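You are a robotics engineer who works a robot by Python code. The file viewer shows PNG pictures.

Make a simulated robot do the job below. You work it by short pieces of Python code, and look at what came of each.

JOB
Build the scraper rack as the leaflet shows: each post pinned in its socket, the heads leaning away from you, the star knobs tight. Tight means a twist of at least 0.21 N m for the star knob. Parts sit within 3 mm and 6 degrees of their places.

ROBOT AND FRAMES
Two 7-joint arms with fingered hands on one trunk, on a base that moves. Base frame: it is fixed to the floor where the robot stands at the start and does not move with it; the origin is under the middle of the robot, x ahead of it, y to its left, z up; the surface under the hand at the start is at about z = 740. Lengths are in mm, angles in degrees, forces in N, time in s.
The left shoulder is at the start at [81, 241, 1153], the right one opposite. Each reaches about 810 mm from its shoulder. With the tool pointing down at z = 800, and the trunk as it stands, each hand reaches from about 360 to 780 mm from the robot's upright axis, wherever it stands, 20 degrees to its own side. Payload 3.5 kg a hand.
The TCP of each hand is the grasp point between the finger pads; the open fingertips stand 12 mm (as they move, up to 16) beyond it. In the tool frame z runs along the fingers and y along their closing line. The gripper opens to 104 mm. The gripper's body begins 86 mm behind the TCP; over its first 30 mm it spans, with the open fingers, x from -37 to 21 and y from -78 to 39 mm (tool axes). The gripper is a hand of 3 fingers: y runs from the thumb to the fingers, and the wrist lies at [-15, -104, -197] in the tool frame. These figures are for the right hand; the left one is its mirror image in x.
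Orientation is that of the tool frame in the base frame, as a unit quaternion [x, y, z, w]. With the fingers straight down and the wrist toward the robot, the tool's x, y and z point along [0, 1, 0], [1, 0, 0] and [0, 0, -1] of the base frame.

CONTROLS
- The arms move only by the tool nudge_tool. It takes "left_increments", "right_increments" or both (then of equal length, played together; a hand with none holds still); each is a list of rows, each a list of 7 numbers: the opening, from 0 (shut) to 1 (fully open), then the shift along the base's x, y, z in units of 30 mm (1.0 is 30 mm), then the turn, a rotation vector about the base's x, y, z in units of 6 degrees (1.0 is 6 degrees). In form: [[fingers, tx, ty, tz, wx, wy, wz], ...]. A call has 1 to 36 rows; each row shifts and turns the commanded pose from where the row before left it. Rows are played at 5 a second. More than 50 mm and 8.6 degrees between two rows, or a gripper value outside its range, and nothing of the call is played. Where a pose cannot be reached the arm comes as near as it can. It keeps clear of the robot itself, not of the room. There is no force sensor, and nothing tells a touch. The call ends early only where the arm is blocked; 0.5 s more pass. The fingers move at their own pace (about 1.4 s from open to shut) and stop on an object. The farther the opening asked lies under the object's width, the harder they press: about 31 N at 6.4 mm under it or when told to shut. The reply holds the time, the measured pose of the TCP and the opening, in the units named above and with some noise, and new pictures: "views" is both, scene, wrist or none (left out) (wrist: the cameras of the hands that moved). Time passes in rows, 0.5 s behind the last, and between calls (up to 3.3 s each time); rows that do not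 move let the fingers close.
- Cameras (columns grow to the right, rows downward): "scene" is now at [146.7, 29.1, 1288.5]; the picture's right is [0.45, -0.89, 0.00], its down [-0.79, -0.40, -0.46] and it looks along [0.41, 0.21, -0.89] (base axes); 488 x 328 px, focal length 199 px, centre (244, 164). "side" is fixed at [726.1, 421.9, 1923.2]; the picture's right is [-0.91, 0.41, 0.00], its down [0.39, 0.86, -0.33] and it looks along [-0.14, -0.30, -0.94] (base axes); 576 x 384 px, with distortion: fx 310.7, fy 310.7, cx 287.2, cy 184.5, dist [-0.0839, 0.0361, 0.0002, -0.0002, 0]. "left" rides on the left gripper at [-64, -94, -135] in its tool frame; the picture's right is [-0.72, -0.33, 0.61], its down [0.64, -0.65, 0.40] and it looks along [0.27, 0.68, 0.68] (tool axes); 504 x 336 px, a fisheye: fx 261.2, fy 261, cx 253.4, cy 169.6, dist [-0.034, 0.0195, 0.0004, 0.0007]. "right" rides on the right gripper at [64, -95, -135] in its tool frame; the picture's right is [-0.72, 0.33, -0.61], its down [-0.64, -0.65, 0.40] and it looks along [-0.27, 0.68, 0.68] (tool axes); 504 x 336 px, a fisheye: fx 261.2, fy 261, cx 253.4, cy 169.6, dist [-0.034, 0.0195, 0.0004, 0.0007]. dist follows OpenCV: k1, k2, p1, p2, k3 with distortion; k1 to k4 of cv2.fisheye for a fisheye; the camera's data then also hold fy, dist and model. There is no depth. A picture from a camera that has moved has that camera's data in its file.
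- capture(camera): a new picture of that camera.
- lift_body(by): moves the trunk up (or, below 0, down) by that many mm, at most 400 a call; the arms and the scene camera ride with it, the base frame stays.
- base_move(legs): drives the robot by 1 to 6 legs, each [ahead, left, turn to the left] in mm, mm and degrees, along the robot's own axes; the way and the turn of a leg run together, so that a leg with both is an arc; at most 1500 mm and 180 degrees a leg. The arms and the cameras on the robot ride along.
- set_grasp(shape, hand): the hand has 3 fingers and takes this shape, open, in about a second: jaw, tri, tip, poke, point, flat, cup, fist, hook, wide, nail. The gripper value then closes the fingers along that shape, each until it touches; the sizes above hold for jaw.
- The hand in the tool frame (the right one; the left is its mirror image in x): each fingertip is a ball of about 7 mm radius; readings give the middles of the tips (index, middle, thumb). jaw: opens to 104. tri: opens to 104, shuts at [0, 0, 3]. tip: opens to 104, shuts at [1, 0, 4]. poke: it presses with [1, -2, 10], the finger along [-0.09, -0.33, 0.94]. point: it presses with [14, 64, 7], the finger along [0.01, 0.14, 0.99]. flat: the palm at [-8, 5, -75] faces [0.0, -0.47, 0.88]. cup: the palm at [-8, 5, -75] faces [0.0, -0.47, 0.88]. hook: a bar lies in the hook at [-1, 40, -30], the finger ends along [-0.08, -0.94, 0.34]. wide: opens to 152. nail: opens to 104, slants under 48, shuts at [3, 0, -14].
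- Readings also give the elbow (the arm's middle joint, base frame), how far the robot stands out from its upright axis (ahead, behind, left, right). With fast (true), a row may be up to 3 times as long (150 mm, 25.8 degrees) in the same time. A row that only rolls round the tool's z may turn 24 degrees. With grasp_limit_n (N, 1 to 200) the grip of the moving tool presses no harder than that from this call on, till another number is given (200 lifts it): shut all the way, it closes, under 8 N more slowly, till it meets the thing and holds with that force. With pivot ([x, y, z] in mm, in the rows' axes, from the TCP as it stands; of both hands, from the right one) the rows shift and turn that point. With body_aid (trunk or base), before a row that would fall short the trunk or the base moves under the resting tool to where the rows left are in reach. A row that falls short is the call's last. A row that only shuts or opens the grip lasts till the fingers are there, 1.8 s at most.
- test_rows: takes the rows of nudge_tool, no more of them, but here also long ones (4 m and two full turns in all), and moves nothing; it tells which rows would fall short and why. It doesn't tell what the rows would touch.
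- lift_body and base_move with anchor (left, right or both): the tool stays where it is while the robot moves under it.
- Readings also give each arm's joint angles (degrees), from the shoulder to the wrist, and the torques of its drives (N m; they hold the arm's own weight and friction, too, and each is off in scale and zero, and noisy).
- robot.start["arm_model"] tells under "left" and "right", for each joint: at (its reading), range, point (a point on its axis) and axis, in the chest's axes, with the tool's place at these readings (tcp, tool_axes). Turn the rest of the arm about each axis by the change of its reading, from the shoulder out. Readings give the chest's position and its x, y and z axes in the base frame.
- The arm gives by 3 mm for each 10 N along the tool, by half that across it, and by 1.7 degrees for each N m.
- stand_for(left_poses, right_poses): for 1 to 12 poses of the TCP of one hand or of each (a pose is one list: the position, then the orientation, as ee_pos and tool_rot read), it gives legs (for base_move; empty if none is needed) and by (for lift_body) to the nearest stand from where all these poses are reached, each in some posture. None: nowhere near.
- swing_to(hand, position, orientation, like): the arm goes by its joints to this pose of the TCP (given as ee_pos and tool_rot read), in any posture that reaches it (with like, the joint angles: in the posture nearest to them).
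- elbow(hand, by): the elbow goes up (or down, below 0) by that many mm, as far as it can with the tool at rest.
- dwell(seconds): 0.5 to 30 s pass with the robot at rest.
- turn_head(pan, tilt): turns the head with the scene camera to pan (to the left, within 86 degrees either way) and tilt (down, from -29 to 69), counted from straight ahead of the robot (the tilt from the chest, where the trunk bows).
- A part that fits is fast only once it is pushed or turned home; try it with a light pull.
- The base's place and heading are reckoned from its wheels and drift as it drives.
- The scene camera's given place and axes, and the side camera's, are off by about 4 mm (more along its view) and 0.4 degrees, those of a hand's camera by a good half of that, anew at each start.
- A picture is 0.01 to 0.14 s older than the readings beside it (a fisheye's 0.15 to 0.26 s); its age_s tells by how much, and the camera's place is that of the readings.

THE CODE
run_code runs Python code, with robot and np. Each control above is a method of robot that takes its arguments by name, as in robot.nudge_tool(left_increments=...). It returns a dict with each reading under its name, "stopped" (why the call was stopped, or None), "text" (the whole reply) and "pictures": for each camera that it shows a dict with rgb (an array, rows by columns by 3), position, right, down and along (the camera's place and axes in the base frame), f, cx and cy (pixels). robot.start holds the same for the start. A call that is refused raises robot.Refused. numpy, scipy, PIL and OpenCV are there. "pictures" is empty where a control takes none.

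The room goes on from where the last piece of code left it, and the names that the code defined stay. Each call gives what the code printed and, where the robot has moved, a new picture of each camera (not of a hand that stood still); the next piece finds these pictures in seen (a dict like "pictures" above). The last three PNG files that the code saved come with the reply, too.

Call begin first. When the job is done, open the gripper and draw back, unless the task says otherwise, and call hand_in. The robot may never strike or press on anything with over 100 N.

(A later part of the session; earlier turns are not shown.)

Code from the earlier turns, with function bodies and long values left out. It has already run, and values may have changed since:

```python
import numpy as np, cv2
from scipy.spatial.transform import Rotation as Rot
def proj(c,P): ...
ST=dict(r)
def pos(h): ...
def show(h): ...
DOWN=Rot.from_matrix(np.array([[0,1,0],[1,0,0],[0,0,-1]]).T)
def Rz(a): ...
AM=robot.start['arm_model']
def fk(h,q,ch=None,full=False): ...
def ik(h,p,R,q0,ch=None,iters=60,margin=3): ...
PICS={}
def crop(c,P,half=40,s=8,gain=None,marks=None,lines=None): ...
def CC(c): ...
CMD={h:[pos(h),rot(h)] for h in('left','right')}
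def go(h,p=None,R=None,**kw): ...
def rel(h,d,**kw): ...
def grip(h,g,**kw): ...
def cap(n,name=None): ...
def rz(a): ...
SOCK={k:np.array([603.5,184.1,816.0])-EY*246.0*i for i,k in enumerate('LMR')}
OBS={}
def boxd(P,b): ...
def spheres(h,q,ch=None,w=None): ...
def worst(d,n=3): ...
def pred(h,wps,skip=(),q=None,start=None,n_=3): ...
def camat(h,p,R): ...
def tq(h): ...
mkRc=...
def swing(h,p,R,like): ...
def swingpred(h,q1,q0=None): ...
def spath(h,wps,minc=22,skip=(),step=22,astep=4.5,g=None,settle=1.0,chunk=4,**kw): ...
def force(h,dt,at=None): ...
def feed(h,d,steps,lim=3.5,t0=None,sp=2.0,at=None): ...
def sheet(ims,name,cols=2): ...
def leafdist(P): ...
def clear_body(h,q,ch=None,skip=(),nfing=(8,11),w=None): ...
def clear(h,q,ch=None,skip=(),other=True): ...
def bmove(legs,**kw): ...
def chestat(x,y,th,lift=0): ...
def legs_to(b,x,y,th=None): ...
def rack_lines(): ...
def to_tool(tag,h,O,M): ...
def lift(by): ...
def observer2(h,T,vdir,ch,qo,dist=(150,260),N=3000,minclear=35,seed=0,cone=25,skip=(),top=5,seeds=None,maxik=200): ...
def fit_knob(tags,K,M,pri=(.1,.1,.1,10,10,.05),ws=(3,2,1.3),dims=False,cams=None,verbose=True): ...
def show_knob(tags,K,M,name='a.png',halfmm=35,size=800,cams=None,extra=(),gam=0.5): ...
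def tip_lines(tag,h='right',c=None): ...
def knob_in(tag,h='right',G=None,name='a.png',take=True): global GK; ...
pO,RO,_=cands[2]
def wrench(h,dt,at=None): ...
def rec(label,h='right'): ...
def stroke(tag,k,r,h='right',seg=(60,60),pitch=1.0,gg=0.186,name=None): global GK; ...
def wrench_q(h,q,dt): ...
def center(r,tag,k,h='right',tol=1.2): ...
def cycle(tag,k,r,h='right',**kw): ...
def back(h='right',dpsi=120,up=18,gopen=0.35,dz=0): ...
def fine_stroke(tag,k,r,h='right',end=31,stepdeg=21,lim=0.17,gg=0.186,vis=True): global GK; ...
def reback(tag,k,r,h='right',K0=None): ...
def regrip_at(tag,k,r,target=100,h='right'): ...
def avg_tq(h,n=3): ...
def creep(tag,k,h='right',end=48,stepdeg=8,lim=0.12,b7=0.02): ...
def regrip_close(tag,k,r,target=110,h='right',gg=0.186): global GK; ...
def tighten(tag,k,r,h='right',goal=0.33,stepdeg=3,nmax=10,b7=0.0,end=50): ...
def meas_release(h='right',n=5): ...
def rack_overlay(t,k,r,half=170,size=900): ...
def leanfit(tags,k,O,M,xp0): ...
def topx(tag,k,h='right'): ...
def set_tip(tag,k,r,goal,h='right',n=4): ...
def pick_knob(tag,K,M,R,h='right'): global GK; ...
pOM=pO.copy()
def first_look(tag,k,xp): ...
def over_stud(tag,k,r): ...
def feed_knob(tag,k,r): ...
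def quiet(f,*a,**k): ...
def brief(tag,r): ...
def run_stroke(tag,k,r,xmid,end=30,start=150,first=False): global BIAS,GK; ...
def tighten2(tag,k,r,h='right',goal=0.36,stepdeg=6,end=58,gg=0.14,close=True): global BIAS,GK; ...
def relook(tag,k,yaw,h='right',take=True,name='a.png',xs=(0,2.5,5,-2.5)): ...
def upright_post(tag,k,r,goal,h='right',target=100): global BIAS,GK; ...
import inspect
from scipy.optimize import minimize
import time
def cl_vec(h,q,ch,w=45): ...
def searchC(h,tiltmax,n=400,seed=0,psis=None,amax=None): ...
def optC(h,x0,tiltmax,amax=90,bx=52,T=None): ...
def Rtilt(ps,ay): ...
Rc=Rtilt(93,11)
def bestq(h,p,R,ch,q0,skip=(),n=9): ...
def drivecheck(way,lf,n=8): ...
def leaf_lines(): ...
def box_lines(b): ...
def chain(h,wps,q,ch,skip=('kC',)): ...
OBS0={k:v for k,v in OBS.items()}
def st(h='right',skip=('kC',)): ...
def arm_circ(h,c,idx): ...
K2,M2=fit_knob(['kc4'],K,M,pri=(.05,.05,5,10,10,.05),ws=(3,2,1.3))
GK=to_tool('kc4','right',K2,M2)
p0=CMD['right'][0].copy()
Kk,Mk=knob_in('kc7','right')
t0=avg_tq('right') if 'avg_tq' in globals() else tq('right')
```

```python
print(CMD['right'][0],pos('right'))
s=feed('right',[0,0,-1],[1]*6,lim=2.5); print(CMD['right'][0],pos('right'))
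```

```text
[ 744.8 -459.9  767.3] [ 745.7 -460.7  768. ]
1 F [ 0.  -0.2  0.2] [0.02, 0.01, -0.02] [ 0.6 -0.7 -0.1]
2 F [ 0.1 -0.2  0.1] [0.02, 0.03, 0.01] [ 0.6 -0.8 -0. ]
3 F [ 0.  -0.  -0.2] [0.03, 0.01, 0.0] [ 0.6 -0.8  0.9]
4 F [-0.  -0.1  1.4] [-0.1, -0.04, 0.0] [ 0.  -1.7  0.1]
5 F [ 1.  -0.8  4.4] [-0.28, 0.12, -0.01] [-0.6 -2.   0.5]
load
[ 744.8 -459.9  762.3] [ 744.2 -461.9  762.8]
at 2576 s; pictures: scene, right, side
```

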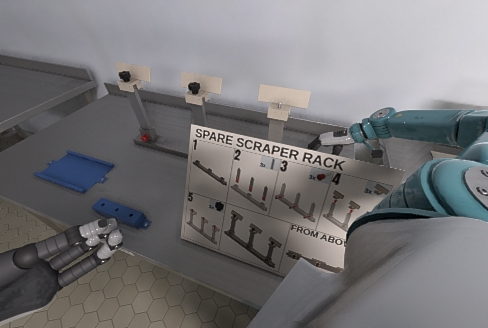

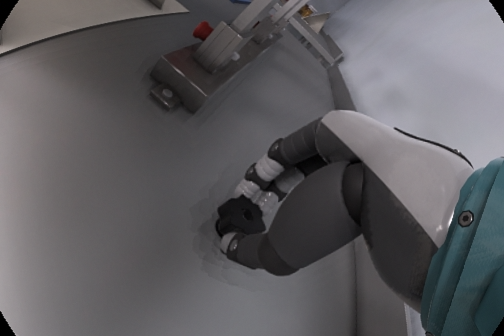

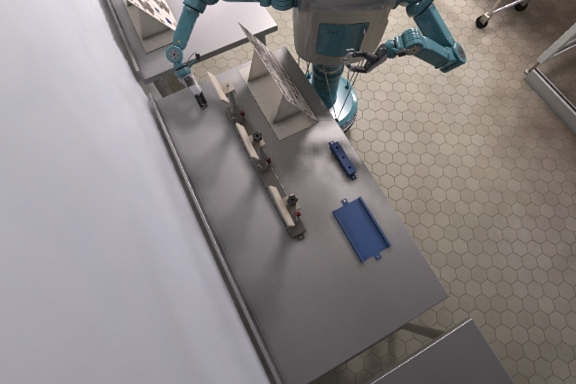

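```python
rel('right',[0,0,0.8],step=1,free=False,settle=0.5)
grip('right',0.31); grip('right',0.42,grasp_limit_n=200)
rel('right',[0,0,35],step=8)
Rv=Rz(93)*DOWN
spath('right',[([745,-459,812],Rv)],minc=20,step=8,astep=3,skip=('kC','table'),chunk=3); st()
c=cap('right','kc8'); c['mask']=mkRc
K,M=fit_knob(['kc8'],np.array([744.5,-458,740.7]),Rz(3).as_matrix(),pri=(.05,.05,5,10,10,.05),ws=(7,5,3,2,1.3)); print(K,np.degrees(np.arctan2(M[1,0],M[0,0])))
show_knob(['kc8'],K,M,name='a.png',extra=tip_lines('kc8','right'),halfmm=45,size=800)
```

```text
right width 31.5 tips [[9.5, 22.8, 3.9], [-8.8, 23.1, 4.4], [-0.4, -23.7, 2.5]]
right width 41.7 tips [[9.0, 28.4, 3.8], [-9.0, 29.5, 4.3], [-0.3, -29.0, 3.7]]
right clear {'table': 50, 'nbleaf': 60, 'leaf': 61} q [94.4, 108.8, -102.0, 85.8, -48.3, 50.5, 110.7]
[ 744. -460.  810.] [94, 109, -102, 86, -48, 50, 111] elb [ 553. -721. 1097.] chest z 1100.3 {'nbleaf-5': 61, 'leaf-7': 62, 'headR3': 85, 'rail7': 99}
{'kc8': (64, 0.36)}
knob [-2.35, -0.79, -0.01, -0.0, 0.0, -2.13] sd [0.14, 0.16, 0.12, 0.06, 0.06, 0.89]
[ 742.1 -458.8  740.7] 0.8695214052112583
at 2585 s; pictures: scene, right, side, a.png
```

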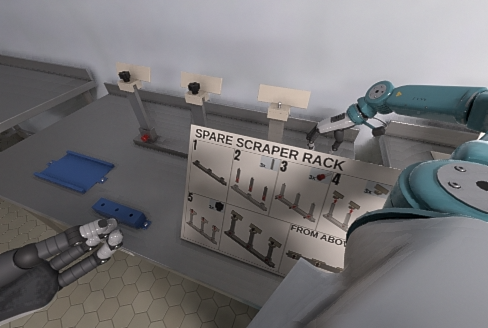

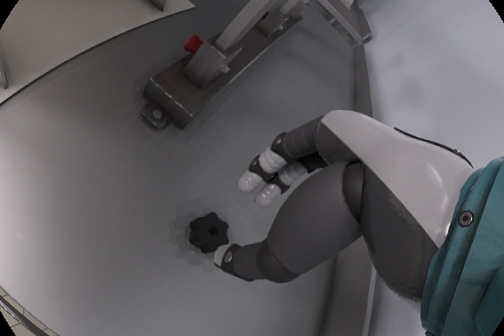

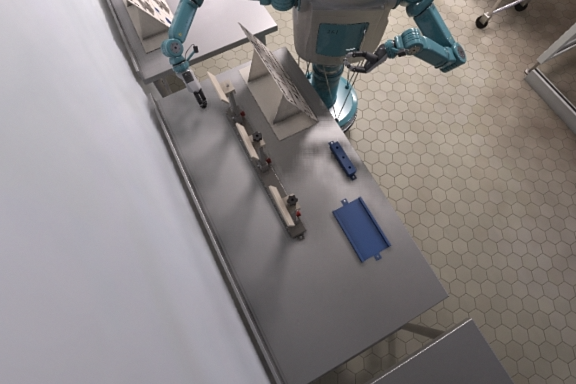

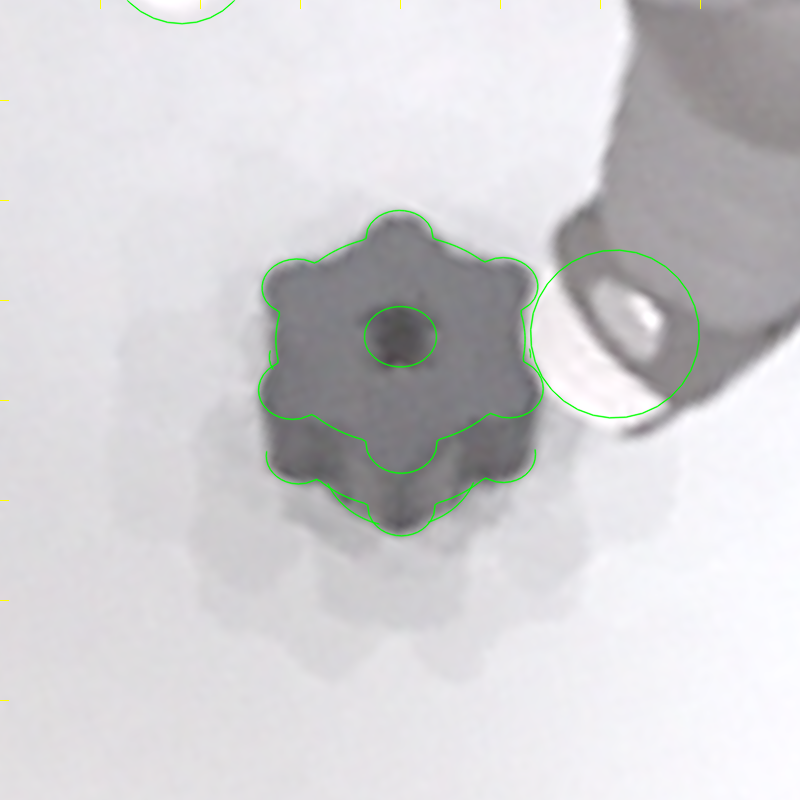

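```python
OBS.pop('kC',None)
Rv=Rz(91)*DOWN
K[2]=740.4
Kk,Mk=pick_knob('kcp',K,M,Rv); st(); print(np.degrees(Mk[:2,2]))
```

```text
38 [ 742.  -457.1  740.4]
[ 0.1  0.1 -0.1] {'table7': 28, 'leaf-7': 53, 'nbleaf-5': 69}
kcpb 57 in tool [ 1.9 -0.1 23. ] axis in tool [-0.3 -0.2] yaw 0.1 tips [[9.0, 28.4, 3.8], [-9.0, 29.5, 4.3], [-0.3, -29.0, 3.7]]
right width 26.9 tips [[8.0, 22.4, 3.8], [-8.8, 19.3, 3.2], [-0.6, -20.3, 2.8]]
right width 23.6 tips [[7.5, 21.5, 4.3], [-8.9, 18.3, 2.7], [0.6, -18.0, 2.3]]
kcpc 44 in tool [ 2.8  1.4 23.3] axis in tool [-1.7 -0.4] yaw 54.8 tips [[7.5, 21.5, 4.3], [-8.9, 18.3, 2.7], [0.6, -18.0, 2.3]]
kcpd 56 in tool [ 1.8  2.9 25.7] axis in tool [1.1 3. ] yaw 1.9 tips [[7.3, 20.8, 3.4], [-10.2, 18.8, 3.0], [0.8, -18.6, 1.3]]
[ 745. -458.  783.] [97, 107, -109, 85, -47, 46, 110] elb [ 558. -715. 1094.] chest z 1102.8 {'leaf-7': 58, 'nbleaf-5': 64, 'rail7': 93, 'headR3': 102}
[-1.1  3.1]
at 2594 s; pictures: scene, right, side, a.png
```

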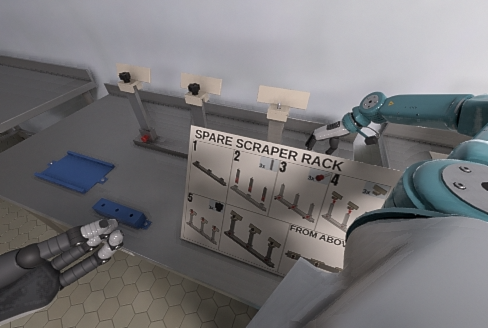

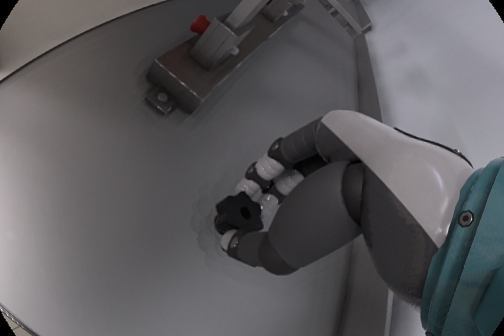

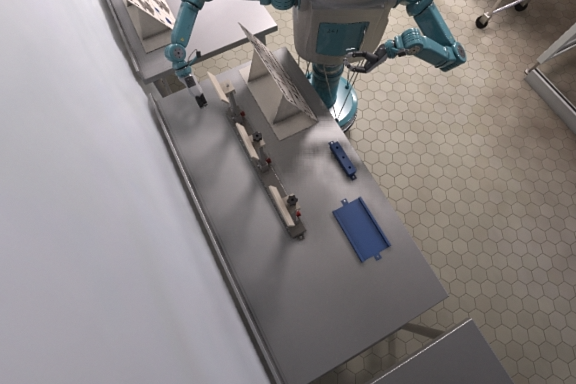

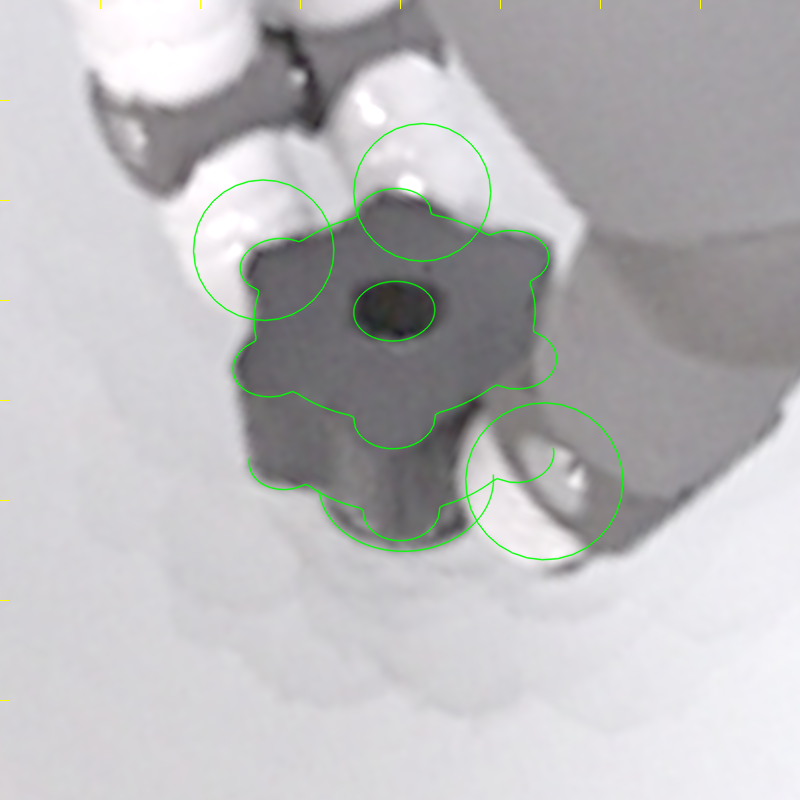

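```python
GK=(np.array([2.0,1.2,23.0]),Rot.from_matrix(GK[1]).as_matrix())
spath('right',[([750,-478,850],Rv),([750,-480,950],Rv)],minc=30,step=15,skip=('table',),chunk=4); st()
lift(190); st(); print(worst(clear('left',ST['left_joint angles'])))
```

```text
right clear {'nbleaf': 57, 'headR': 66, 'leaf': 69} q [92.0, 114.1, -75.2, 86.6, -56.5, 71.8, 125.9]
[ 751. -480.  951.] [92, 114, -75, 87, -56, 72, 126] elb [ 539. -740. 1125.] chest z 1100.3 {'nbleaf-5': 58, 'headR6': 66, 'leaf-7': 78, 'postR6': 131}
trunk [-384.0, 370.0] [ 205.5 -212.  1222.5] [ 750.6 -479.3 1140.5] []
[ 751. -479. 1140.] [36, 113, -50, 80, -35, 59, 116] elb [ 538. -743. 1381.] chest z 1289.0 {'headR7': 139, 'wall0': 144, 'postR7': 198, 'nbleaf-5': 240}
{'leaf': 314, 'arm': 316, 'headM': 423}
at 2603 s; pictures: scene, right, left, side
```

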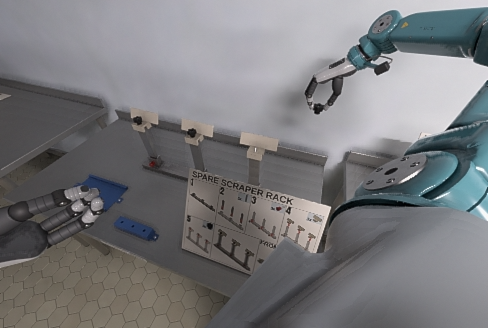

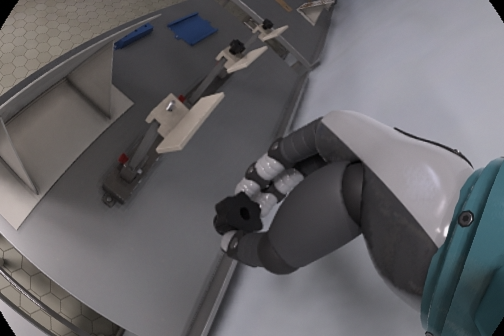

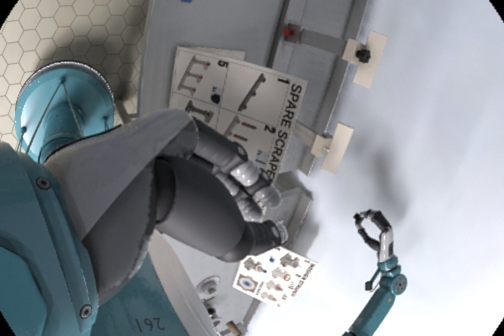

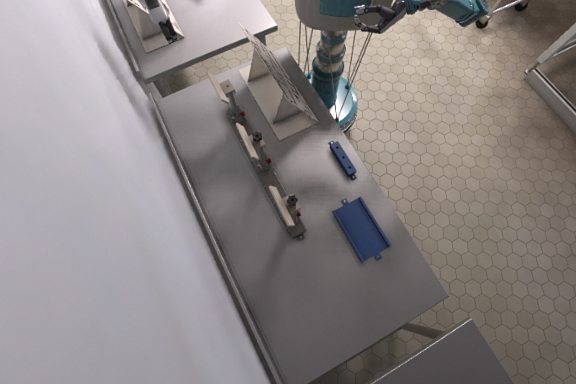

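```python
for k in ('headR','postR','sockR','rail','headM','postM','sockM','pinR'): OBS[k]=OBS0[k]
tipR=SOCK['R']*[1,1,0]+[1,-7,1011]
chT=chestat(48,-232,27,130)
T=tipR+[0,0,10]
qs=[]; q=np.array([90,70,-95,95,77,-80,-70.])
for ps in (150,130,110,90,70,50,30):
    q,e=ik('right',T,Rz(ps)*DOWN,q,chT); qs.append(q.copy()); print(ps,q.round().astype(int).tolist(),round(e,1),worst({k:v for k,v in clear_body('right',q,chT,skip=('headR','postR'),w=27).items()},3))
print(pOM,RO.as_matrix().round(2)); print(camat('left',pOM,RO)['position']-(SOCK['M']*[1,1,0]+[0,0,1011]))
```

```text
150 [85, 44, -88, 53, 121, -98, -114] 0.1 {'leaf7': 113, 'headM6': 144, 'wall0': 167}
130 [84, 53, -87, 64, 124, -85, -96] 0.0 {'leaf7': 121, 'headM6': 135, 'postM7': 187}
110 [83, 61, -87, 76, 123, -70, -77] 0.0 {'headM6': 131, 'leaf7': 132, 'postM6': 183}
90 [84, 68, -89, 88, 116, -55, -54] 0.0 {'headM6': 131, 'leaf7': 143, 'postM6': 182}
70 [86, 72, -94, 99, 100, -44, -23] 0.1 {'leaf4': 133, 'headM6': 134, 'postM6': 187}
50 [89, 74, -97, 108, 75, -42, 16] 0.0 {'leaf10': 124, 'headM6': 142, 'postM7': 194}
30 [88, 73, -97, 114, 55, -52, 51] 0.0 {'leaf10': 118, 'headM6': 152, 'postM7': 205}
[ 515.5 -102.9  964.3] [[-0.9  0.3  0.3]
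 [-0.3 -0.1 -0.9]
 [-0.2 -1.   0.2]]
[-116.8  114.7   38.2]
at 2603 s; pictures: none, as the robot has not moved
```

```python
import io,contextlib
def armgap(ql,qrs,ch):
    C,rr=spheres('left',ql,ch,10); m=1e9
    for qr in qrs:
        C2,r2=spheres('right',qr,ch,43); m=min(m,(np.linalg.norm(C[:,None]-C2[None],axis=2)-rr[:,None]-r2[None]).min())
    return m
t0=time.time(); cands=[]
for vd,sd in (([0.66,-0.72,-0.22],0),([0.35,-0.9,-0.25],1),([0.85,-0.45,-0.3],2)):
    with contextlib.redirect_stdout(io.StringIO()):
        res=observer2('left',tipR,vd,chT,qs[3],dist=(160,240),cone=20,N=6000,maxik=70,minclear=30,seeds=[[65,-12,-77,67,-77,24,3],[70,20,-80,80,20,-20,-60]],top=200,seed=sd)
    for p,R,d in res:
        d['ag']=round(armgap(d['q'],qs,chT)); cands.append((p,R,d))
    print(len(res),time.time()-t0)
good=[c for c in cands if c[2]['ag']>=35]; print(len(good))
good.sort(key=lambda c:c[2]['d']+150*abs(c[2]['v'][2]+0.2))
for p,R,d in good[:14]: print(p.round(),{k:(v.tolist() if hasattr(v,'tolist') else v) for k,v in d.items()})
```

```text
128 23.182920217514038
80 47.7727837562561
106 67.93302416801453
75
[ 659. -187. 1023.] {'d': 179, 'ang': 6, 'v': [0.79, -0.5, -0.37], 'uv': [416.0, 98.0], 'cl': {'headR': 33, 'headM': 36, 'leaf': 44}, 'q': [58.0, -15.0, -71.0, 59.0, -8.0, -37.0, 55.0], 'z': [0.57, -0.05, -0.82], 'ag': 44}
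[ 659. -187. 1023.] {'d': 179, 'ang': 6, 'v': [0.79, -0.5, -0.37], 'uv': [416.0, 98.0], 'cl': {'headR': 33, 'headM': 36, 'leaf': 44}, 'q': [58.0, -15.0, -71.0, 59.0, -8.0, -37.0, 55.0], 'z': [0.57, -0.05, -0.82], 'ag': 44}
[ 655. -226. 1130.] {'d': 204, 'ang': 16, 'v': [0.59, -0.79, -0.19], 'uv': [422.0, 85.0], 'cl': {'arm': 31, 'leaf': 33, 'headM': 68}, 'q': [64.0, -8.0, -78.0, 58.0, 41.0, 15.0, -41.0], 'z': [0.97, -0.19, -0.16], 'ag': 36}
[ 667. -216. 1110.] {'d': 203, 'ang': 4, 'v': [0.67, -0.69, -0.28], 'uv': [423.0, 100.0], 'cl': {'arm': 36, 'leaf': 38, 'headR': 64}, 'q': [62.0, -10.0, -73.0, 61.0, -40.0, -7.0, 51.0], 'z': [0.9, -0.1, -0.43], 'ag': 35}
[ 652. -190. 1046.] {'d': 191, 'ang': 18, 'v': [0.81, -0.47, -0.36], 'uv': [406.0, 97.0], 'cl': {'headR': 32, 'arm': 42, 'headM': 43}, 'q': [54.0, -15.0, -65.0, 65.0, -12.0, -38.0, 38.0], 'z': [0.64, 0.04, -0.77], 'ag': 40}
[ 652. -190. 1046.] {'d': 191, 'ang': 18, 'v': [0.81, -0.47, -0.36], 'uv': [406.0, 97.0], 'cl': {'headR': 32, 'arm': 41, 'headM': 43}, 'q': [59.0, -13.0, -73.0, 65.0, -10.0, -39.0, 48.0], 'z': [0.64, 0.04, -0.77], 'ag': 37}
[ 621. -205. 1093.] {'d': 208, 'ang': 6, 'v': [0.89, -0.37, -0.25], 'uv': [422.0, 123.0], 'cl': {'leaf': 33, 'arm': 40, 'headR': 54}, 'q': [40.0, -15.0, -61.0, 78.0, -42.0, -34.0, 35.0], 'z': [0.85, 0.15, -0.5], 'ag': 37}
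[ 621. -205. 1093.] {'d': 208, 'ang': 6, 'v': [0.89, -0.37, -0.25], 'uv': [422.0, 123.0], 'cl': {'leaf': 33, 'arm': 40, 'headR': 54}, 'q': [40.0, -15.0, -61.0, 78.0, -42.0, -34.0, 35.0], 'z': [0.85, 0.15, -0.5], 'ag': 37}
[ 681. -201. 1104.] {'d': 209, 'ang': 12, 'v': [0.52, -0.84, -0.15], 'uv': [423.0, 82.0], 'cl': {'leaf': 40, 'headM': 50, 'arm': 54}, 'q': [59.0, -15.0, -59.0, 42.0, -18.0, 22.0, 18.0], 'z': [0.91, -0.27, -0.32], 'ag': 53}
[ 681. -201. 1104.] {'d': 209, 'ang': 12, 'v': [0.52, -0.84, -0.15], 'uv': [423.0, 82.0], 'cl': {'leaf': 40, 'headM': 49, 'arm': 54}, 'q': [75.0, -12.0, -99.0, 42.0, 60.0, 29.0, -19.0], 'z': [0.91, -0.27, -0.32], 'ag': 58}
[ 613. -185. 1014.] {'d': 191, 'ang': 11, 'v': [0.87, -0.29, -0.4], 'uv': [412.0, 102.0], 'cl': {'headM': 32, 'headR': 41, 'leaf': 53}, 'q': [53.0, -15.0, -72.0, 70.0, -15.0, -61.0, 67.0], 'z': [0.5, 0.01, -0.86], 'ag': 45}
[ 613. -185. 1014.] {'d': 191, 'ang': 11, 'v': [0.87, -0.29, -0.4], 'uv': [412.0, 102.0], 'cl': {'headM': 32, 'headR': 41, 'leaf': 53}, 'q': [53.0, -15.0, -72.0, 70.0, -15.0, -61.0, 67.0], 'z': [0.5, 0.01, -0.86], 'ag': 45}
[ 653. -185. 1053.] {'d': 204, 'ang': 14, 'v': [0.77, -0.55, -0.33], 'uv': [397.0, 85.0], 'cl': {'headR': 38, 'headM': 39, 'leaf': 43}, 'q': [51.0, -15.0, -58.0, 66.0, -4.0, -34.0, 17.0], 'z': [0.67, 0.05, -0.74], 'ag': 43}
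[ 653. -185. 1053.] {'d': 204, 'ang': 14, 'v': [0.77, -0.55, -0.33], 'uv': [397.0, 85.0], 'cl': {'headR': 38, 'headM': 39, 'leaf': 43}, 'q': [68.0, -9.0, -84.0, 66.0, -4.0, -35.0, 51.0], 'z': [0.67, 0.05, -0.74], 'ag': 42}
at 2603 s; pictures: none, as the robot has not moved
```

```python
def right_sweep(ch):
    qs=[]; q=np.array([85,44,-88,53,121,-98,-114.]); E=0
    for ps in (150,120,90,60,30):
        q,e=ik('right',T,Rz(ps)*DOWN,q,ch); qs.append(q.copy()); E=max(E,e)
    return qs,E
def opt_obs(q0,ch,qs,cmin=42):
    lo,hi=np.array(AM['left']['range']).T
    S=[spheres('right',q,ch,43) for q in qs]; C2=np.vstack([s[0] for s in S]); r2=np.concatenate([s[1] for s in S]); cache={}
    def ev(x):
        k=x.tobytes()
        if k not in cache:
            q=x*50; P,M,_,_=fk('left',q,ch,True); c=camat('left',P,Rot.from_matrix(M)); C,rr=spheres('left',q,ch,10)
            ds=np.array([leafdist(C)-rr]+[boxd(C,OBS[k])-rr for k in ('headM','headR','postR','postM','wall')]+[(np.linalg.norm(C[:,None]-C2[None],axis=2)-r2[None]).min(1)-rr]).min(0)
            v=tipR-c['position']; d=np.linalg.norm(v); uv=proj(c,tipR)[0]
            cache[k]=(d,v/d,uv,ds,P,M)
        return cache[k]
    def con(x):
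        d,v,uv,ds,_,_=ev(x)
        return np.r_[(ds-cmin)/50,(uv[0]-335)/100,(425-uv[0])/100,(uv[1]-80)/100,(215-uv[1])/100,(-0.17-v[2])*3,(v[2]+0.36)*3,(-0.4-v[1])*3,(v[0]-0.4)*3]
    r=minimize(lambda x:ev(x)[0]/100,np.array(q0)/50,constraints=[dict(type='ineq',fun=con)],bounds=[((l+8)/50,(u-8)/50) for l,u in zip(lo,hi)],method='SLSQP',options=dict(maxiter=60,ftol=1e-3,eps=1e-4))
    d,v,uv,ds,P,M=ev(r.x)
    return dict(ok=con(r.x).min()>-0.03,d=round(d),v=v.round(2).tolist(),uv=uv.round().tolist(),c=round(ds.min()),p=P.round(1).tolist(),z=M[:,2].round(2).tolist(),q=(r.x*50).round(1).tolist()),P,Rot.from_matrix(M)
OO={}
for sy,lf in ((-232,130),(-280,130),(-280,100)):
    ch=chestat(48,sy,27,lf); qs_,E=right_sweep(ch); print(sy,lf,round(E),qs_[0].round().tolist(),qs_[-1].round().tolist())
    for i in (0,2,8,9):
        o_=opt_obs(good[i][2]['q'],ch,qs_); OO[(sy,lf,i)]=o_; print('  ',i,o_[0])
```

```text
-232 130 0 [85.0, 44.0, -88.0, 53.0, 121.0, -98.0, -114.0] [87.0, 73.0, -96.0, 114.0, 54.0, -52.0, 51.0]
   0 {'ok': np.True_, 'd': 255, 'v': [0.76, -0.55, -0.35], 'uv': [425.0, 80.0], 'c': 42, 'p': [473.0, -349.7, 1095.2], 'z': [0.65, -0.68, 0.35], 'q': [90.9, -10.5, -120.5, 93.8, 132.2, 23.1, 164.0]}
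   2 {'ok': np.True_, 'd': 187, 'v': [0.59, -0.77, -0.22], 'uv': [425.0, 80.0], 'c': 42, 'p': [693.0, -208.1, 1090.6], 'z': [0.88, -0.15, -0.46], 'q': [66.4, -15.0, -78.5, 44.0, 55.3, 10.1, -30.3]}
   8 {'ok': np.True_, 'd': 176, 'v': [0.8, -0.49, -0.36], 'uv': [425.0, 80.0], 'c': 42, 'p': [666.1, -185.4, 1057.4], 'z': [0.69, 0.14, -0.71], 'q': [63.8, -15.0, -79.7, 60.6, -16.7, -41.1, 56.0]}
   9 {'ok': np.True_, 'd': 177, 'v': [0.69, -0.65, -0.31], 'uv': [425.0, 80.0], 'c': 42, 'p': [689.8, -198.3, 1068.5], 'z': [0.78, -0.01, -0.62], 'q': [67.8, -15.0, -82.9, 50.8, 152.9, 19.1, -113.9]}
-280 130 0 [85.0, 37.0, -88.0, 48.0, 121.0, -97.0, -112.0] [90.0, 64.0, -99.0, 112.0, 52.0, -55.0, 58.0]
   0 {'ok': np.True_, 'd': 176, 'v': [0.79, -0.49, -0.36], 'uv': [425.0, 80.0], 'c': 42, 'p': [666.9, -186.4, 1059.1], 'z': [0.7, 0.14, -0.7], 'q': [48.7, -14.3, -53.9, 66.2, -17.0, -33.7, 23.8]}
   2 {'ok': np.True_, 'd': 179, 'v': [0.63, -0.74, -0.24], 'uv': [425.0, 80.0], 'c': 42, 'p': [698.0, -205.0, 1074.1], 'z': [0.83, -0.12, -0.55], 'q': [63.6, -10.6, -70.8, 47.3, 54.7, 2.8, -29.4]}
   8 {'ok': np.True_, 'd': 177, 'v': [0.69, -0.65, -0.31], 'uv': [425.0, 80.0], 'c': 42, 'p': [690.0, -198.5, 1068.6], 'z': [0.78, -0.01, -0.62], 'q': [62.8, -9.1, -71.5, 55.9, -14.9, -14.5, 42.7]}
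   9 {'ok': np.True_, 'd': 179, 'v': [0.59, -0.78, -0.22], 'uv': [425.0, 80.0], 'c': 42, 'p': [702.5, -207.7, 1074.4], 'z': [0.83, -0.18, -0.52], 'q': [74.0, -11.6, -95.1, 40.0, 67.0, 16.7, -16.1]}
-280 100 0 [89.0, 40.0, -87.0, 53.0, 122.0, -99.0, -108.0] [95.0, 66.0, -98.0, 114.0, 56.0, -59.0, 56.0]
   0 {'ok': np.True_, 'd': 700, 'v': [0.78, -0.61, -0.17], 'uv': [417.0, 82.0], 'c': 300, 'p': [134.6, -5.7, 1001.6], 'z': [0.16, -0.98, -0.13], 'q': [162.0, 69.9, 139.0, 136.0, -156.0, -25.2, -42.6]}
   2 {'ok': np.True_, 'd': 210, 'v': [0.51, -0.83, -0.23], 'uv': [425.0, 80.0], 'c': 43, 'p': [676.8, -213.6, 1122.5], 'z': [0.92, -0.24, -0.3], 'q': [81.9, -1.9, -96.4, 58.1, 60.1, 20.8, -26.1]}
   8 {'ok': np.True_, 'd': 179, 'v': [0.57, -0.79, -0.22], 'uv': [425.0, 80.0], 'c': 42, 'p': [705.1, -209.2, 1074.1], 'z': [0.83, -0.19, -0.53], 'q': [69.9, -9.8, -75.0, 46.6, 14.8, 6.1, 18.0]}
   9 {'ok': np.True_, 'd': 179, 'v': [0.54, -0.81, -0.23], 'uv': [425.0, 80.0], 'c': 42, 'p': [708.8, -210.7, 1072.4], 'z': [0.81, -0.21, -0.55], 'q': [80.9, -11.0, -99.6, 42.3, 67.0, 15.1, -7.6]}
at 2603 s; pictures: none, as the robot has not moved
```

```python
oo=OO[(-280,130,9)]; pOR,ROR,qOR=oo[1],oo[2],np.array(oo[0]['q'])
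pS=np.array([560,-320,1175.]); RS=Rz(110)*DOWN
qS,e=ik('right',pS,RS,[95,80,-95,110,100,-65,-20]); print(qS.round(),e,swingpred('right',qS))
zs=[fk('right',np.array(ST['right_joint angles'])*(1-t)+qS*t)[0].round().tolist() for t in np.linspace(0,1,7)]; print(zs)
r=swing('right',pS,RS,qS)
Kk,Mk=knob_in('kc9','right')
```

```text
[106.  89. -85. 111. 109. -70. -21.] 0.0044365750989734335 {'wall': 101, 'headR': 122, 'postR': 143}
[[751.0, -480.0, 1140.0], [771.0, -375.0, 1199.0], [805.0, -329.0, 1255.0], [822.0, -313.0, 1257.0], [785.0, -296.0, 1216.0], [685.0, -289.0, 1179.0], [560.0, -320.0, 1175.0]]
Traceback (most recent call last):
  File "code380", line 5, in <module>
    r=swing('right',pS,RS,qS)
  File "code60", line 3, in swing
    r=upd(robot.swing_to(hand=h,position=list(map(float,p)),orientation=list(map(float,R.as_quat())),like=list(map(float,like))))
          ~~~~~~~~~~~~~~^^^^^^^^^^^^^^^^^^^^^^^^^^^^^^^^^^^^^^^^^^^^^^^^^^^^^^^^^^^^^^^^^^^^^^^^^^^^^^^^^^^^^^^^^^^^^^^^^^^^^^^^
Refused: it found no way there; nothing moved
at 2603 s; pictures: scene, side
```

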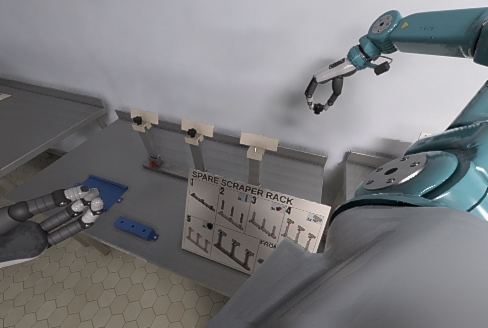

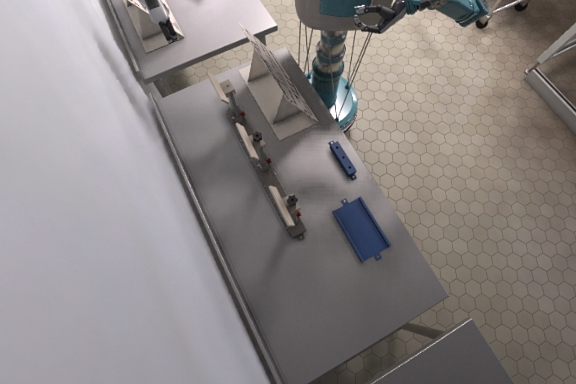

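```python
qm=np.array([75,101,-72,112,37,-8,47.]); Pm,Mm=fk('right',qm)[:2]; print(Pm,swingpred('right',qm),swingpred('right',qS,qm))
r=swing('right',Pm,Rot.from_matrix(Mm),qm)
print(swingpred('right',qS))
r=swing('right',pS,RS,qS)
Kk,Mk=knob_in('kc9','right')
```

```text
[ 698.  -262.2 1236. ] {'headR': 123, 'wall': 144, 'nbleaf': 171} {'headR': 119, 'postR': 141, 'leaf': 166}
Traceback (most recent call last):
  File "code381", line 2, in <module>
    r=swing('right',Pm,Rot.from_matrix(Mm),qm)
                       ~~~~~~~~~~~~~~~^^^^
ValueError: setting an array element with a sequence.
at 2603 s; pictures: none, as the robot has not moved
```

```python
Pm,Mm,_,_=fk('right',qm,None,True)
r=swing('right',Pm,Rot.from_matrix(Mm),qm)
print(swingpred('right',qS))
r=swing('right',pS,RS,qS)
Kk,Mk=knob_in('kc9','right')
```

```text
Traceback (most recent call last):
  File "code382", line 2, in <module>
    r=swing('right',Pm,Rot.from_matrix(Mm),qm)
  File "code60", line 3, in swing
    r=upd(robot.swing_to(hand=h,position=list(map(float,p)),orientation=list(map(float,R.as_quat())),like=list(map(float,like))))
          ~~~~~~~~~~~~~~^^^^^^^^^^^^^^^^^^^^^^^^^^^^^^^^^^^^^^^^^^^^^^^^^^^^^^^^^^^^^^^^^^^^^^^^^^^^^^^^^^^^^^^^^^^^^^^^^^^^^^^^
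Refused: it found no way there; nothing moved
at 2603 s; pictures: scene, side
```

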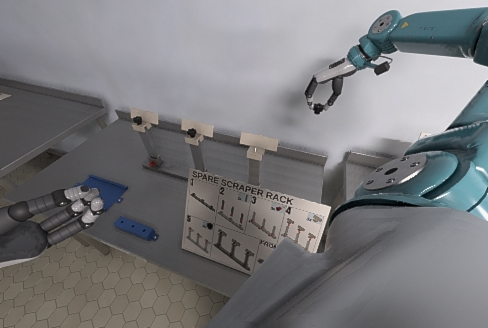

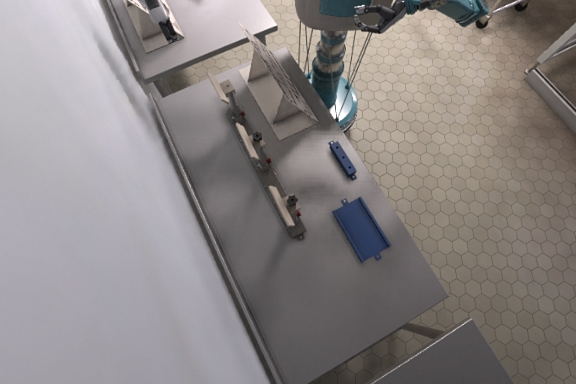

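```python
def jpath(h,q1,n=None,**kw):
    q0=np.array(ST[h+'_joint angles'],float); n=n or int(np.abs(q1-q0).max()/8)+1
    P0,M0,_,_=fk(h,q0,None,True); dp=CMD[h][0]-P0; dR=CMD[h][1]*Rot.from_matrix(M0).inv(); wps=[]
    for t in np.arange(1,n+1)/n:
        P,M,_,_=fk(h,q0+(q1-q0)*t,None,True); wps.append((P+dp,dR*Rot.from_matrix(M)))
    print('joint path clearance',swingpred(h,q1))
    spath(h,wps,**kw)
jpath('right',np.array([75,101,-72,108,30,22,55.]),minc=60,step=25,astep=6,chunk=6); st()
```

```text
joint path clearance {'headR': 118, 'wall': 144, 'postR': 167}
right clear {'headR': 129, 'nbleaf': 165, 'wall': 171} q [82.7, 100.5, -78.4, 107.7, 24.1, 21.5, 60.2]
[ 631. -252. 1293.] [83, 100, -78, 108, 24, 22, 60] elb [ 556. -732. 1299.] chest z 1289.0 {'nbleaf-5': 165, 'headR4': 211, 'postR4': 245, 'leaf-7': 246}
at 2608 s; pictures: scene, right, side
```

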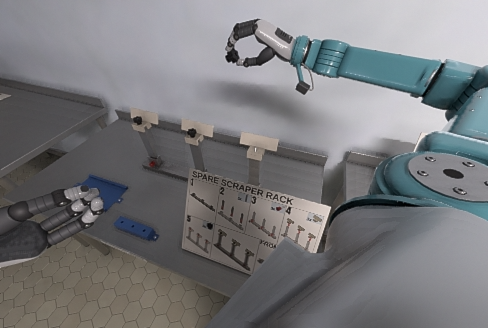

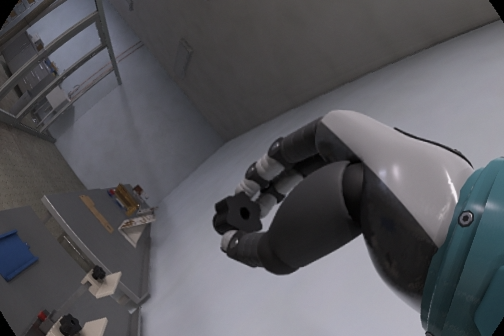

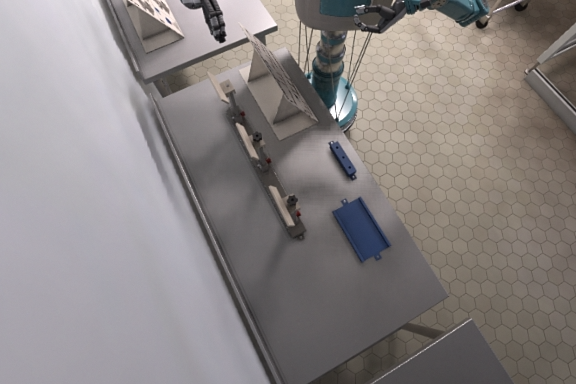

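```python
q=np.array(ST['right_joint angles'],float); q[5]=-25
jpath('right',q,n=7,minc=60,step=35,astep=7.5,chunk=12); st()
if ST['right_joint angles'][5]<0:
    jpath('right',qS,minc=60,step=25,astep=6,chunk=6); st()
    spath('right',[(pS,RS)],minc=60); st()
Kk,Mk=knob_in('kc9','right')
```

```text
joint path clearance {'wall': 136, 'nbleaf': 165, 'headR': 188}
right clear {'wall': 136, 'nbleaf': 161, 'headR': 191} q [87.3, 100.4, -81.6, 108.0, 26.0, -25.9, 57.9]
[ 783. -304. 1230.] [87, 100, -82, 108, 26, -26, 58] elb [ 555. -737. 1296.] chest z 1289.0 {'wall7': 143, 'nbleaf-5': 161, 'headR4': 191, 'postR4': 220}
joint path clearance {'headR': 115, 'postR': 136, 'wall': 137}
right clear {'headR': 114, 'postR': 135, 'leaf': 164} q [83.3, 88.8, -63.1, 110.2, 108.7, -70.7, -21.6]
[ 561. -320. 1173.] [83, 89, -63, 110, 109, -71, -22] elb [ 580. -677. 1298.] chest z 1290.2 {'headR7': 155, 'postR7': 178, 'leaf7': 184, 'nbleaf-5': 186}
right clear {'headR': 135, 'postR': 158, 'leaf': 166} q [83.4, 88.8, -62.9, 110.3, 108.8, -71.0, -21.3]
[ 560. -321. 1175.] [83, 89, -63, 110, 109, -71, -21] elb [ 580. -677. 1298.] chest z 1290.2 {'headR7': 156, 'postR7': 179, 'leaf7': 185, 'nbleaf-5': 186}
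kc9 71 in tool [ 3.2  3.1 25.9] axis in tool [-0.7  2.9] yaw 1.7 tips [[8.9, 20.5, 3.4], [-8.7, 16.7, 3.1], [1.0, -17.6, 2.8]]
at 2619 s; pictures: scene, right, side, a.png
```

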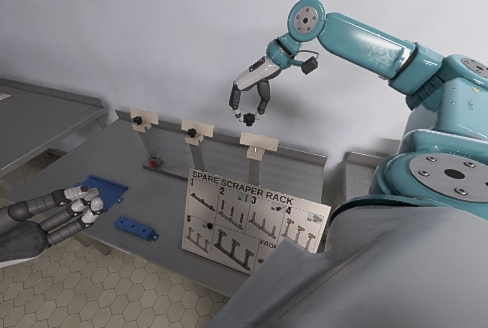

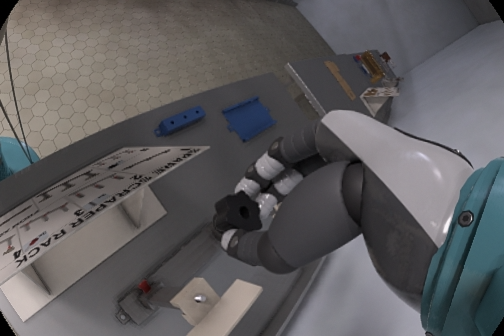

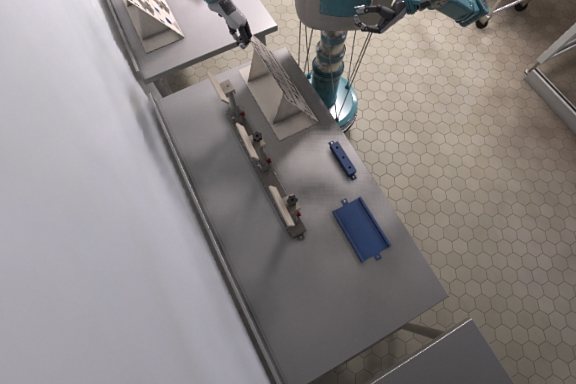

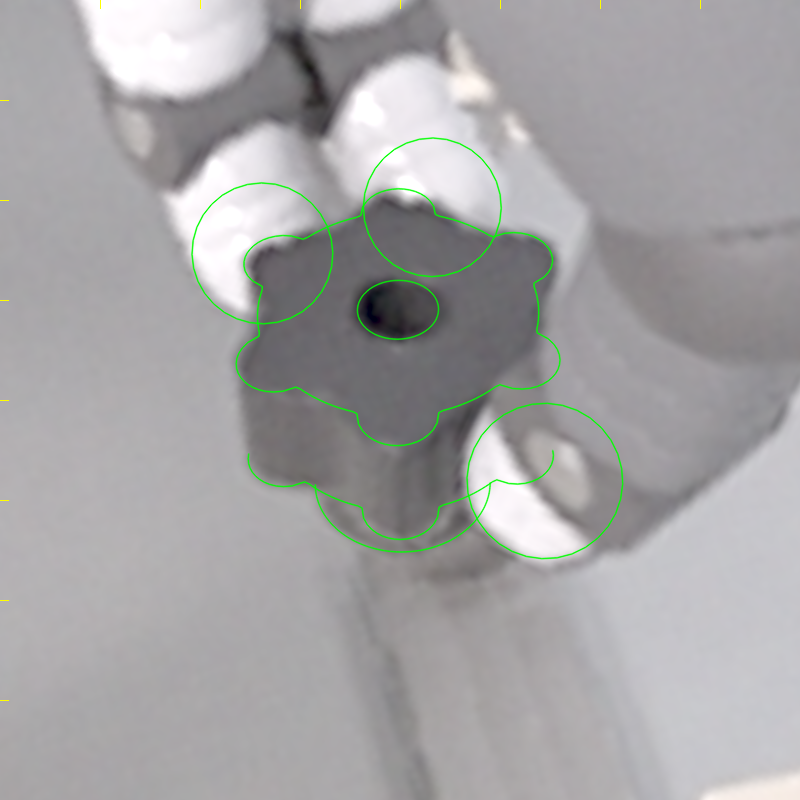

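```python
b=list(ST['robot x, y, heading'])
drivecheck([b,[46,-285,b[2]],[46,-285,27]],128)
r=bmove(legs_to(b,46,-288,27)); st(); show('left')
ql,e=ik('left',pOR,ROR,qOR); print(ql.round(),e,swingpred('left',ql),worst(clear('left',ql),4))
```

```text
left {'leaf': 190, 'headM': 257, 'postM': 277, 'headR': 293}
right {'headR': 122, 'headM': 124, 'postR': 144, 'postM': 148}
base [49.0, -280.1, 26.2] []
[ 580. -448. 1176.] [83, 89, -63, 110, 109, -71, -21] elb [ 360. -733. 1294.] chest z 1289.5 {'headR7': 151, 'postR7': 189, 'leaf10': 195, 'nbleaf-5': 275}
left pos [ 382.9 -136.4 1223. ] w 9.8 x [-0.91, -0.339, -0.239] y [0.277, -0.068, -0.958] z [0.309, -0.938, 0.156] 
   q [53.6, 37.9, -41.7, 126.8, -87.7, 62.6, -32.6] tq [10.22, 1.06, 4.66, 0.68, 0.2, -0.66, -0.09] elb [91.1, 198.6, 1146.5] t 2624.2
[ 73.  -9. -91.  44.  68.  15. -21.] 0.06443590905555596 {'headM': 41, 'headR': 42, 'leaf': 43} {'headM': 41, 'headR': 42, 'leaf': 44, 'postM': 76}
at 2624 s; pictures: scene, right, left, side
```

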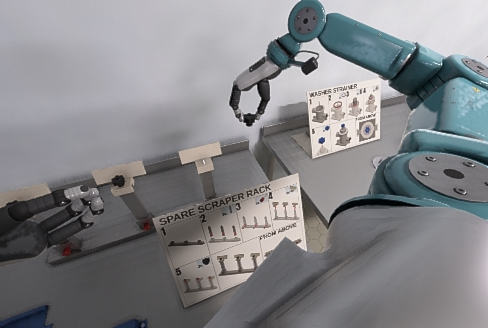

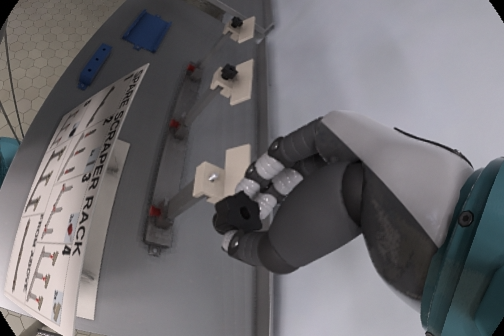

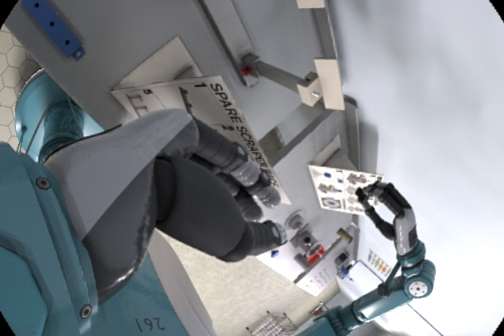

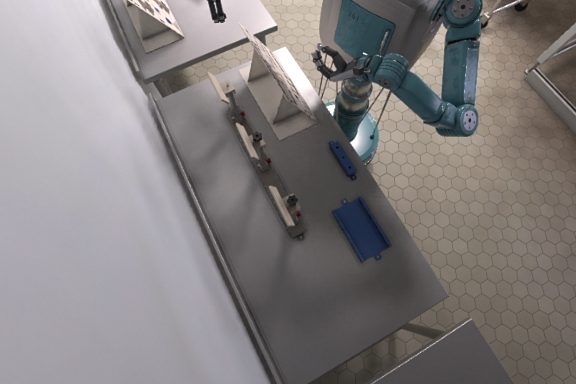

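```python
ph=pOR+[-20,0,80]
ql,e=ik('left',ph,ROR,qOR); print(ql.round(),e,swingpred('left',ql))
r=swing('left',ph,ROR,ql); print(worst(clear('left',ST['left_joint angles']),4))
cap('left','dl3'); cap('right','dr3')
LL=rack_lines()+leaf_lines()+box_lines(OBS['headR'])+box_lines(OBS['headM'])
sheet([crop(CC(PICS['dr3']),tipR+[0,0,-60],half=110,s=4,lines=LL),crop(CC(PICS['dl3']),tipR+[0,0,-60],half=110,s=4,lines=LL)],'a.png',2)
```

```text
[ 58.  -9. -50.  65.  53. -16. -42.] 0.010882651633283941 {'leaf': 100, 'headM': 105, 'headR': 106}
swing err (array([ 1.2, -0.5, -0.3]), array([ 0.2,  0.1, -0.1]))
left pos [ 683.7 -208.2 1154.1] w 9.8 x [0.446, 0.775, 0.447] y [0.33, -0.607, 0.724] z [0.832, -0.176, -0.526] 
   q [67.2, -3.2, -66.5, 65.0, 33.4, -8.6, -5.3] tq [14.0, -3.15, 4.61, 2.77, 0.08, 1.01, 0.0] elb [246.1, 37.5, 1165.9] t 2628.1
{'leaf': 100, 'headR': 106, 'headM': 114, 'postR': 153}
crop origin 87 79 s 4
crop origin 433 69 s 4
at 2628 s; pictures: scene, left, side, a.png
```

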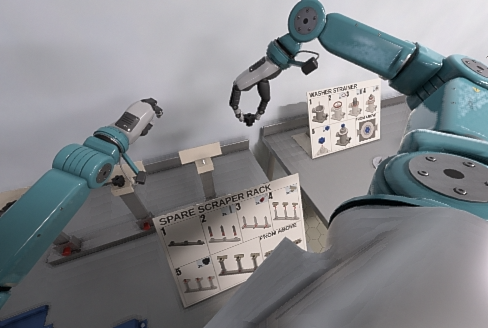

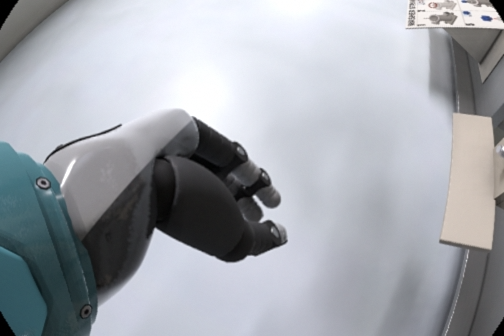

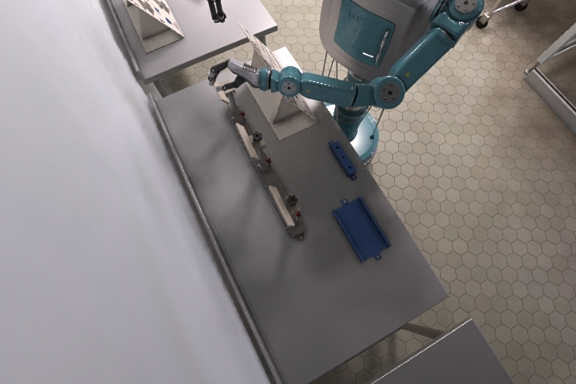

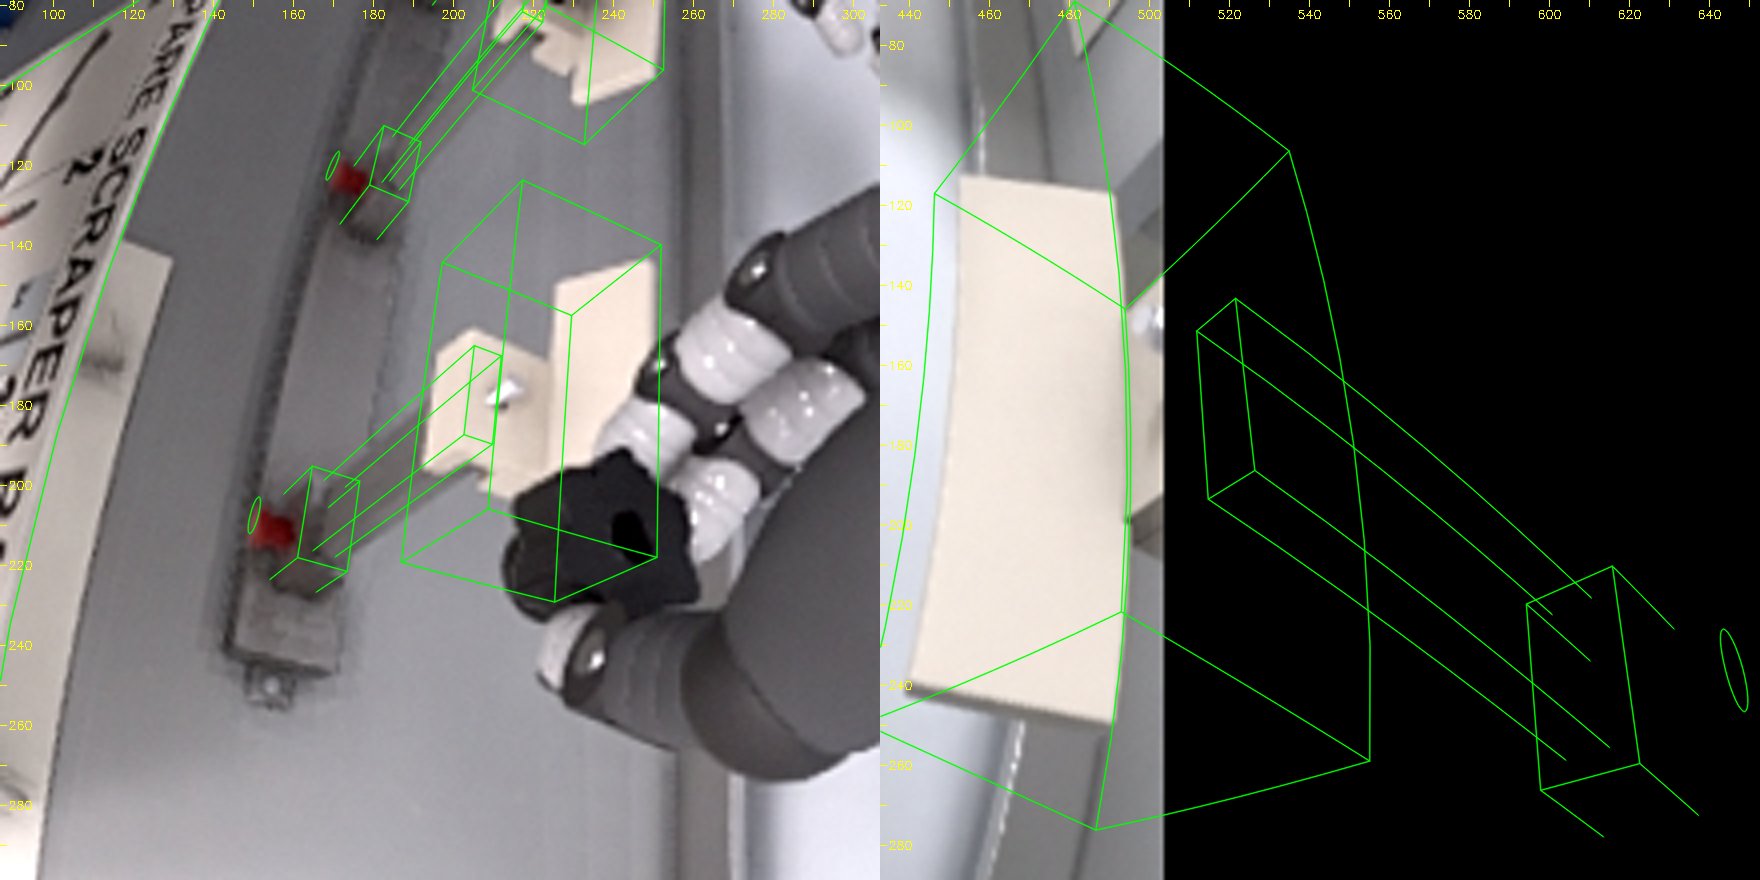

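```python
spath('left',[(pOR,ROR)],minc=30,step=12,chunk=3); show('left')
R150=Rz(150)*DOWN
GK=(np.array([2.3,1.5,23.5]),GK[1])
pk=tipR+[0,0,65]-R150.apply(GK[0])
print(pred('right',[(pk+[-20,-30,40],Rz(135)*DOWN),(pk,R150)]))
spath('right',[(pk+[-20,-30,40],Rz(135)*DOWN),(pk,R150)],minc=30,step=15,chunk=3); st()
```

```text
left clear {'headR': 42, 'headM': 43, 'leaf': 46} q [67.8, -10.1, -78.2, 42.9, 35.5, 9.9, -1.7]
left pos [ 704.3 -209.2 1075.8] w 9.8 x [0.449, 0.775, 0.445] y [0.331, -0.607, 0.723] z [0.83, -0.177, -0.528] 
   q [67.8, -10.1, -78.2, 42.9, 35.5, 9.9, -1.7] tq [14.38, -3.62, 3.47, 1.97, 0.17, 0.91, 0.0] elb [259.2, 0.2, 1165.3] t 2632.1
({'headR': 47, 'arm': 52, 'postR': 68}, 0, [87, 35, -70, 48, 111, -110, -104])
right clear {'headR': 48, 'arm': 53, 'postR': 69} q [86.2, 35.0, -68.0, 48.3, 109.9, -110.4, -103.0]
[ 635. -313. 1100.] [86, 35, -68, 48, 110, -110, -103] elb [ 498. -497. 1266.] chest z 1289.6 {'headR7': 69, 'postR7': 91, 'leaf7': 155, 'wall0': 165}
at 2640 s; pictures: scene, right, left, side
```

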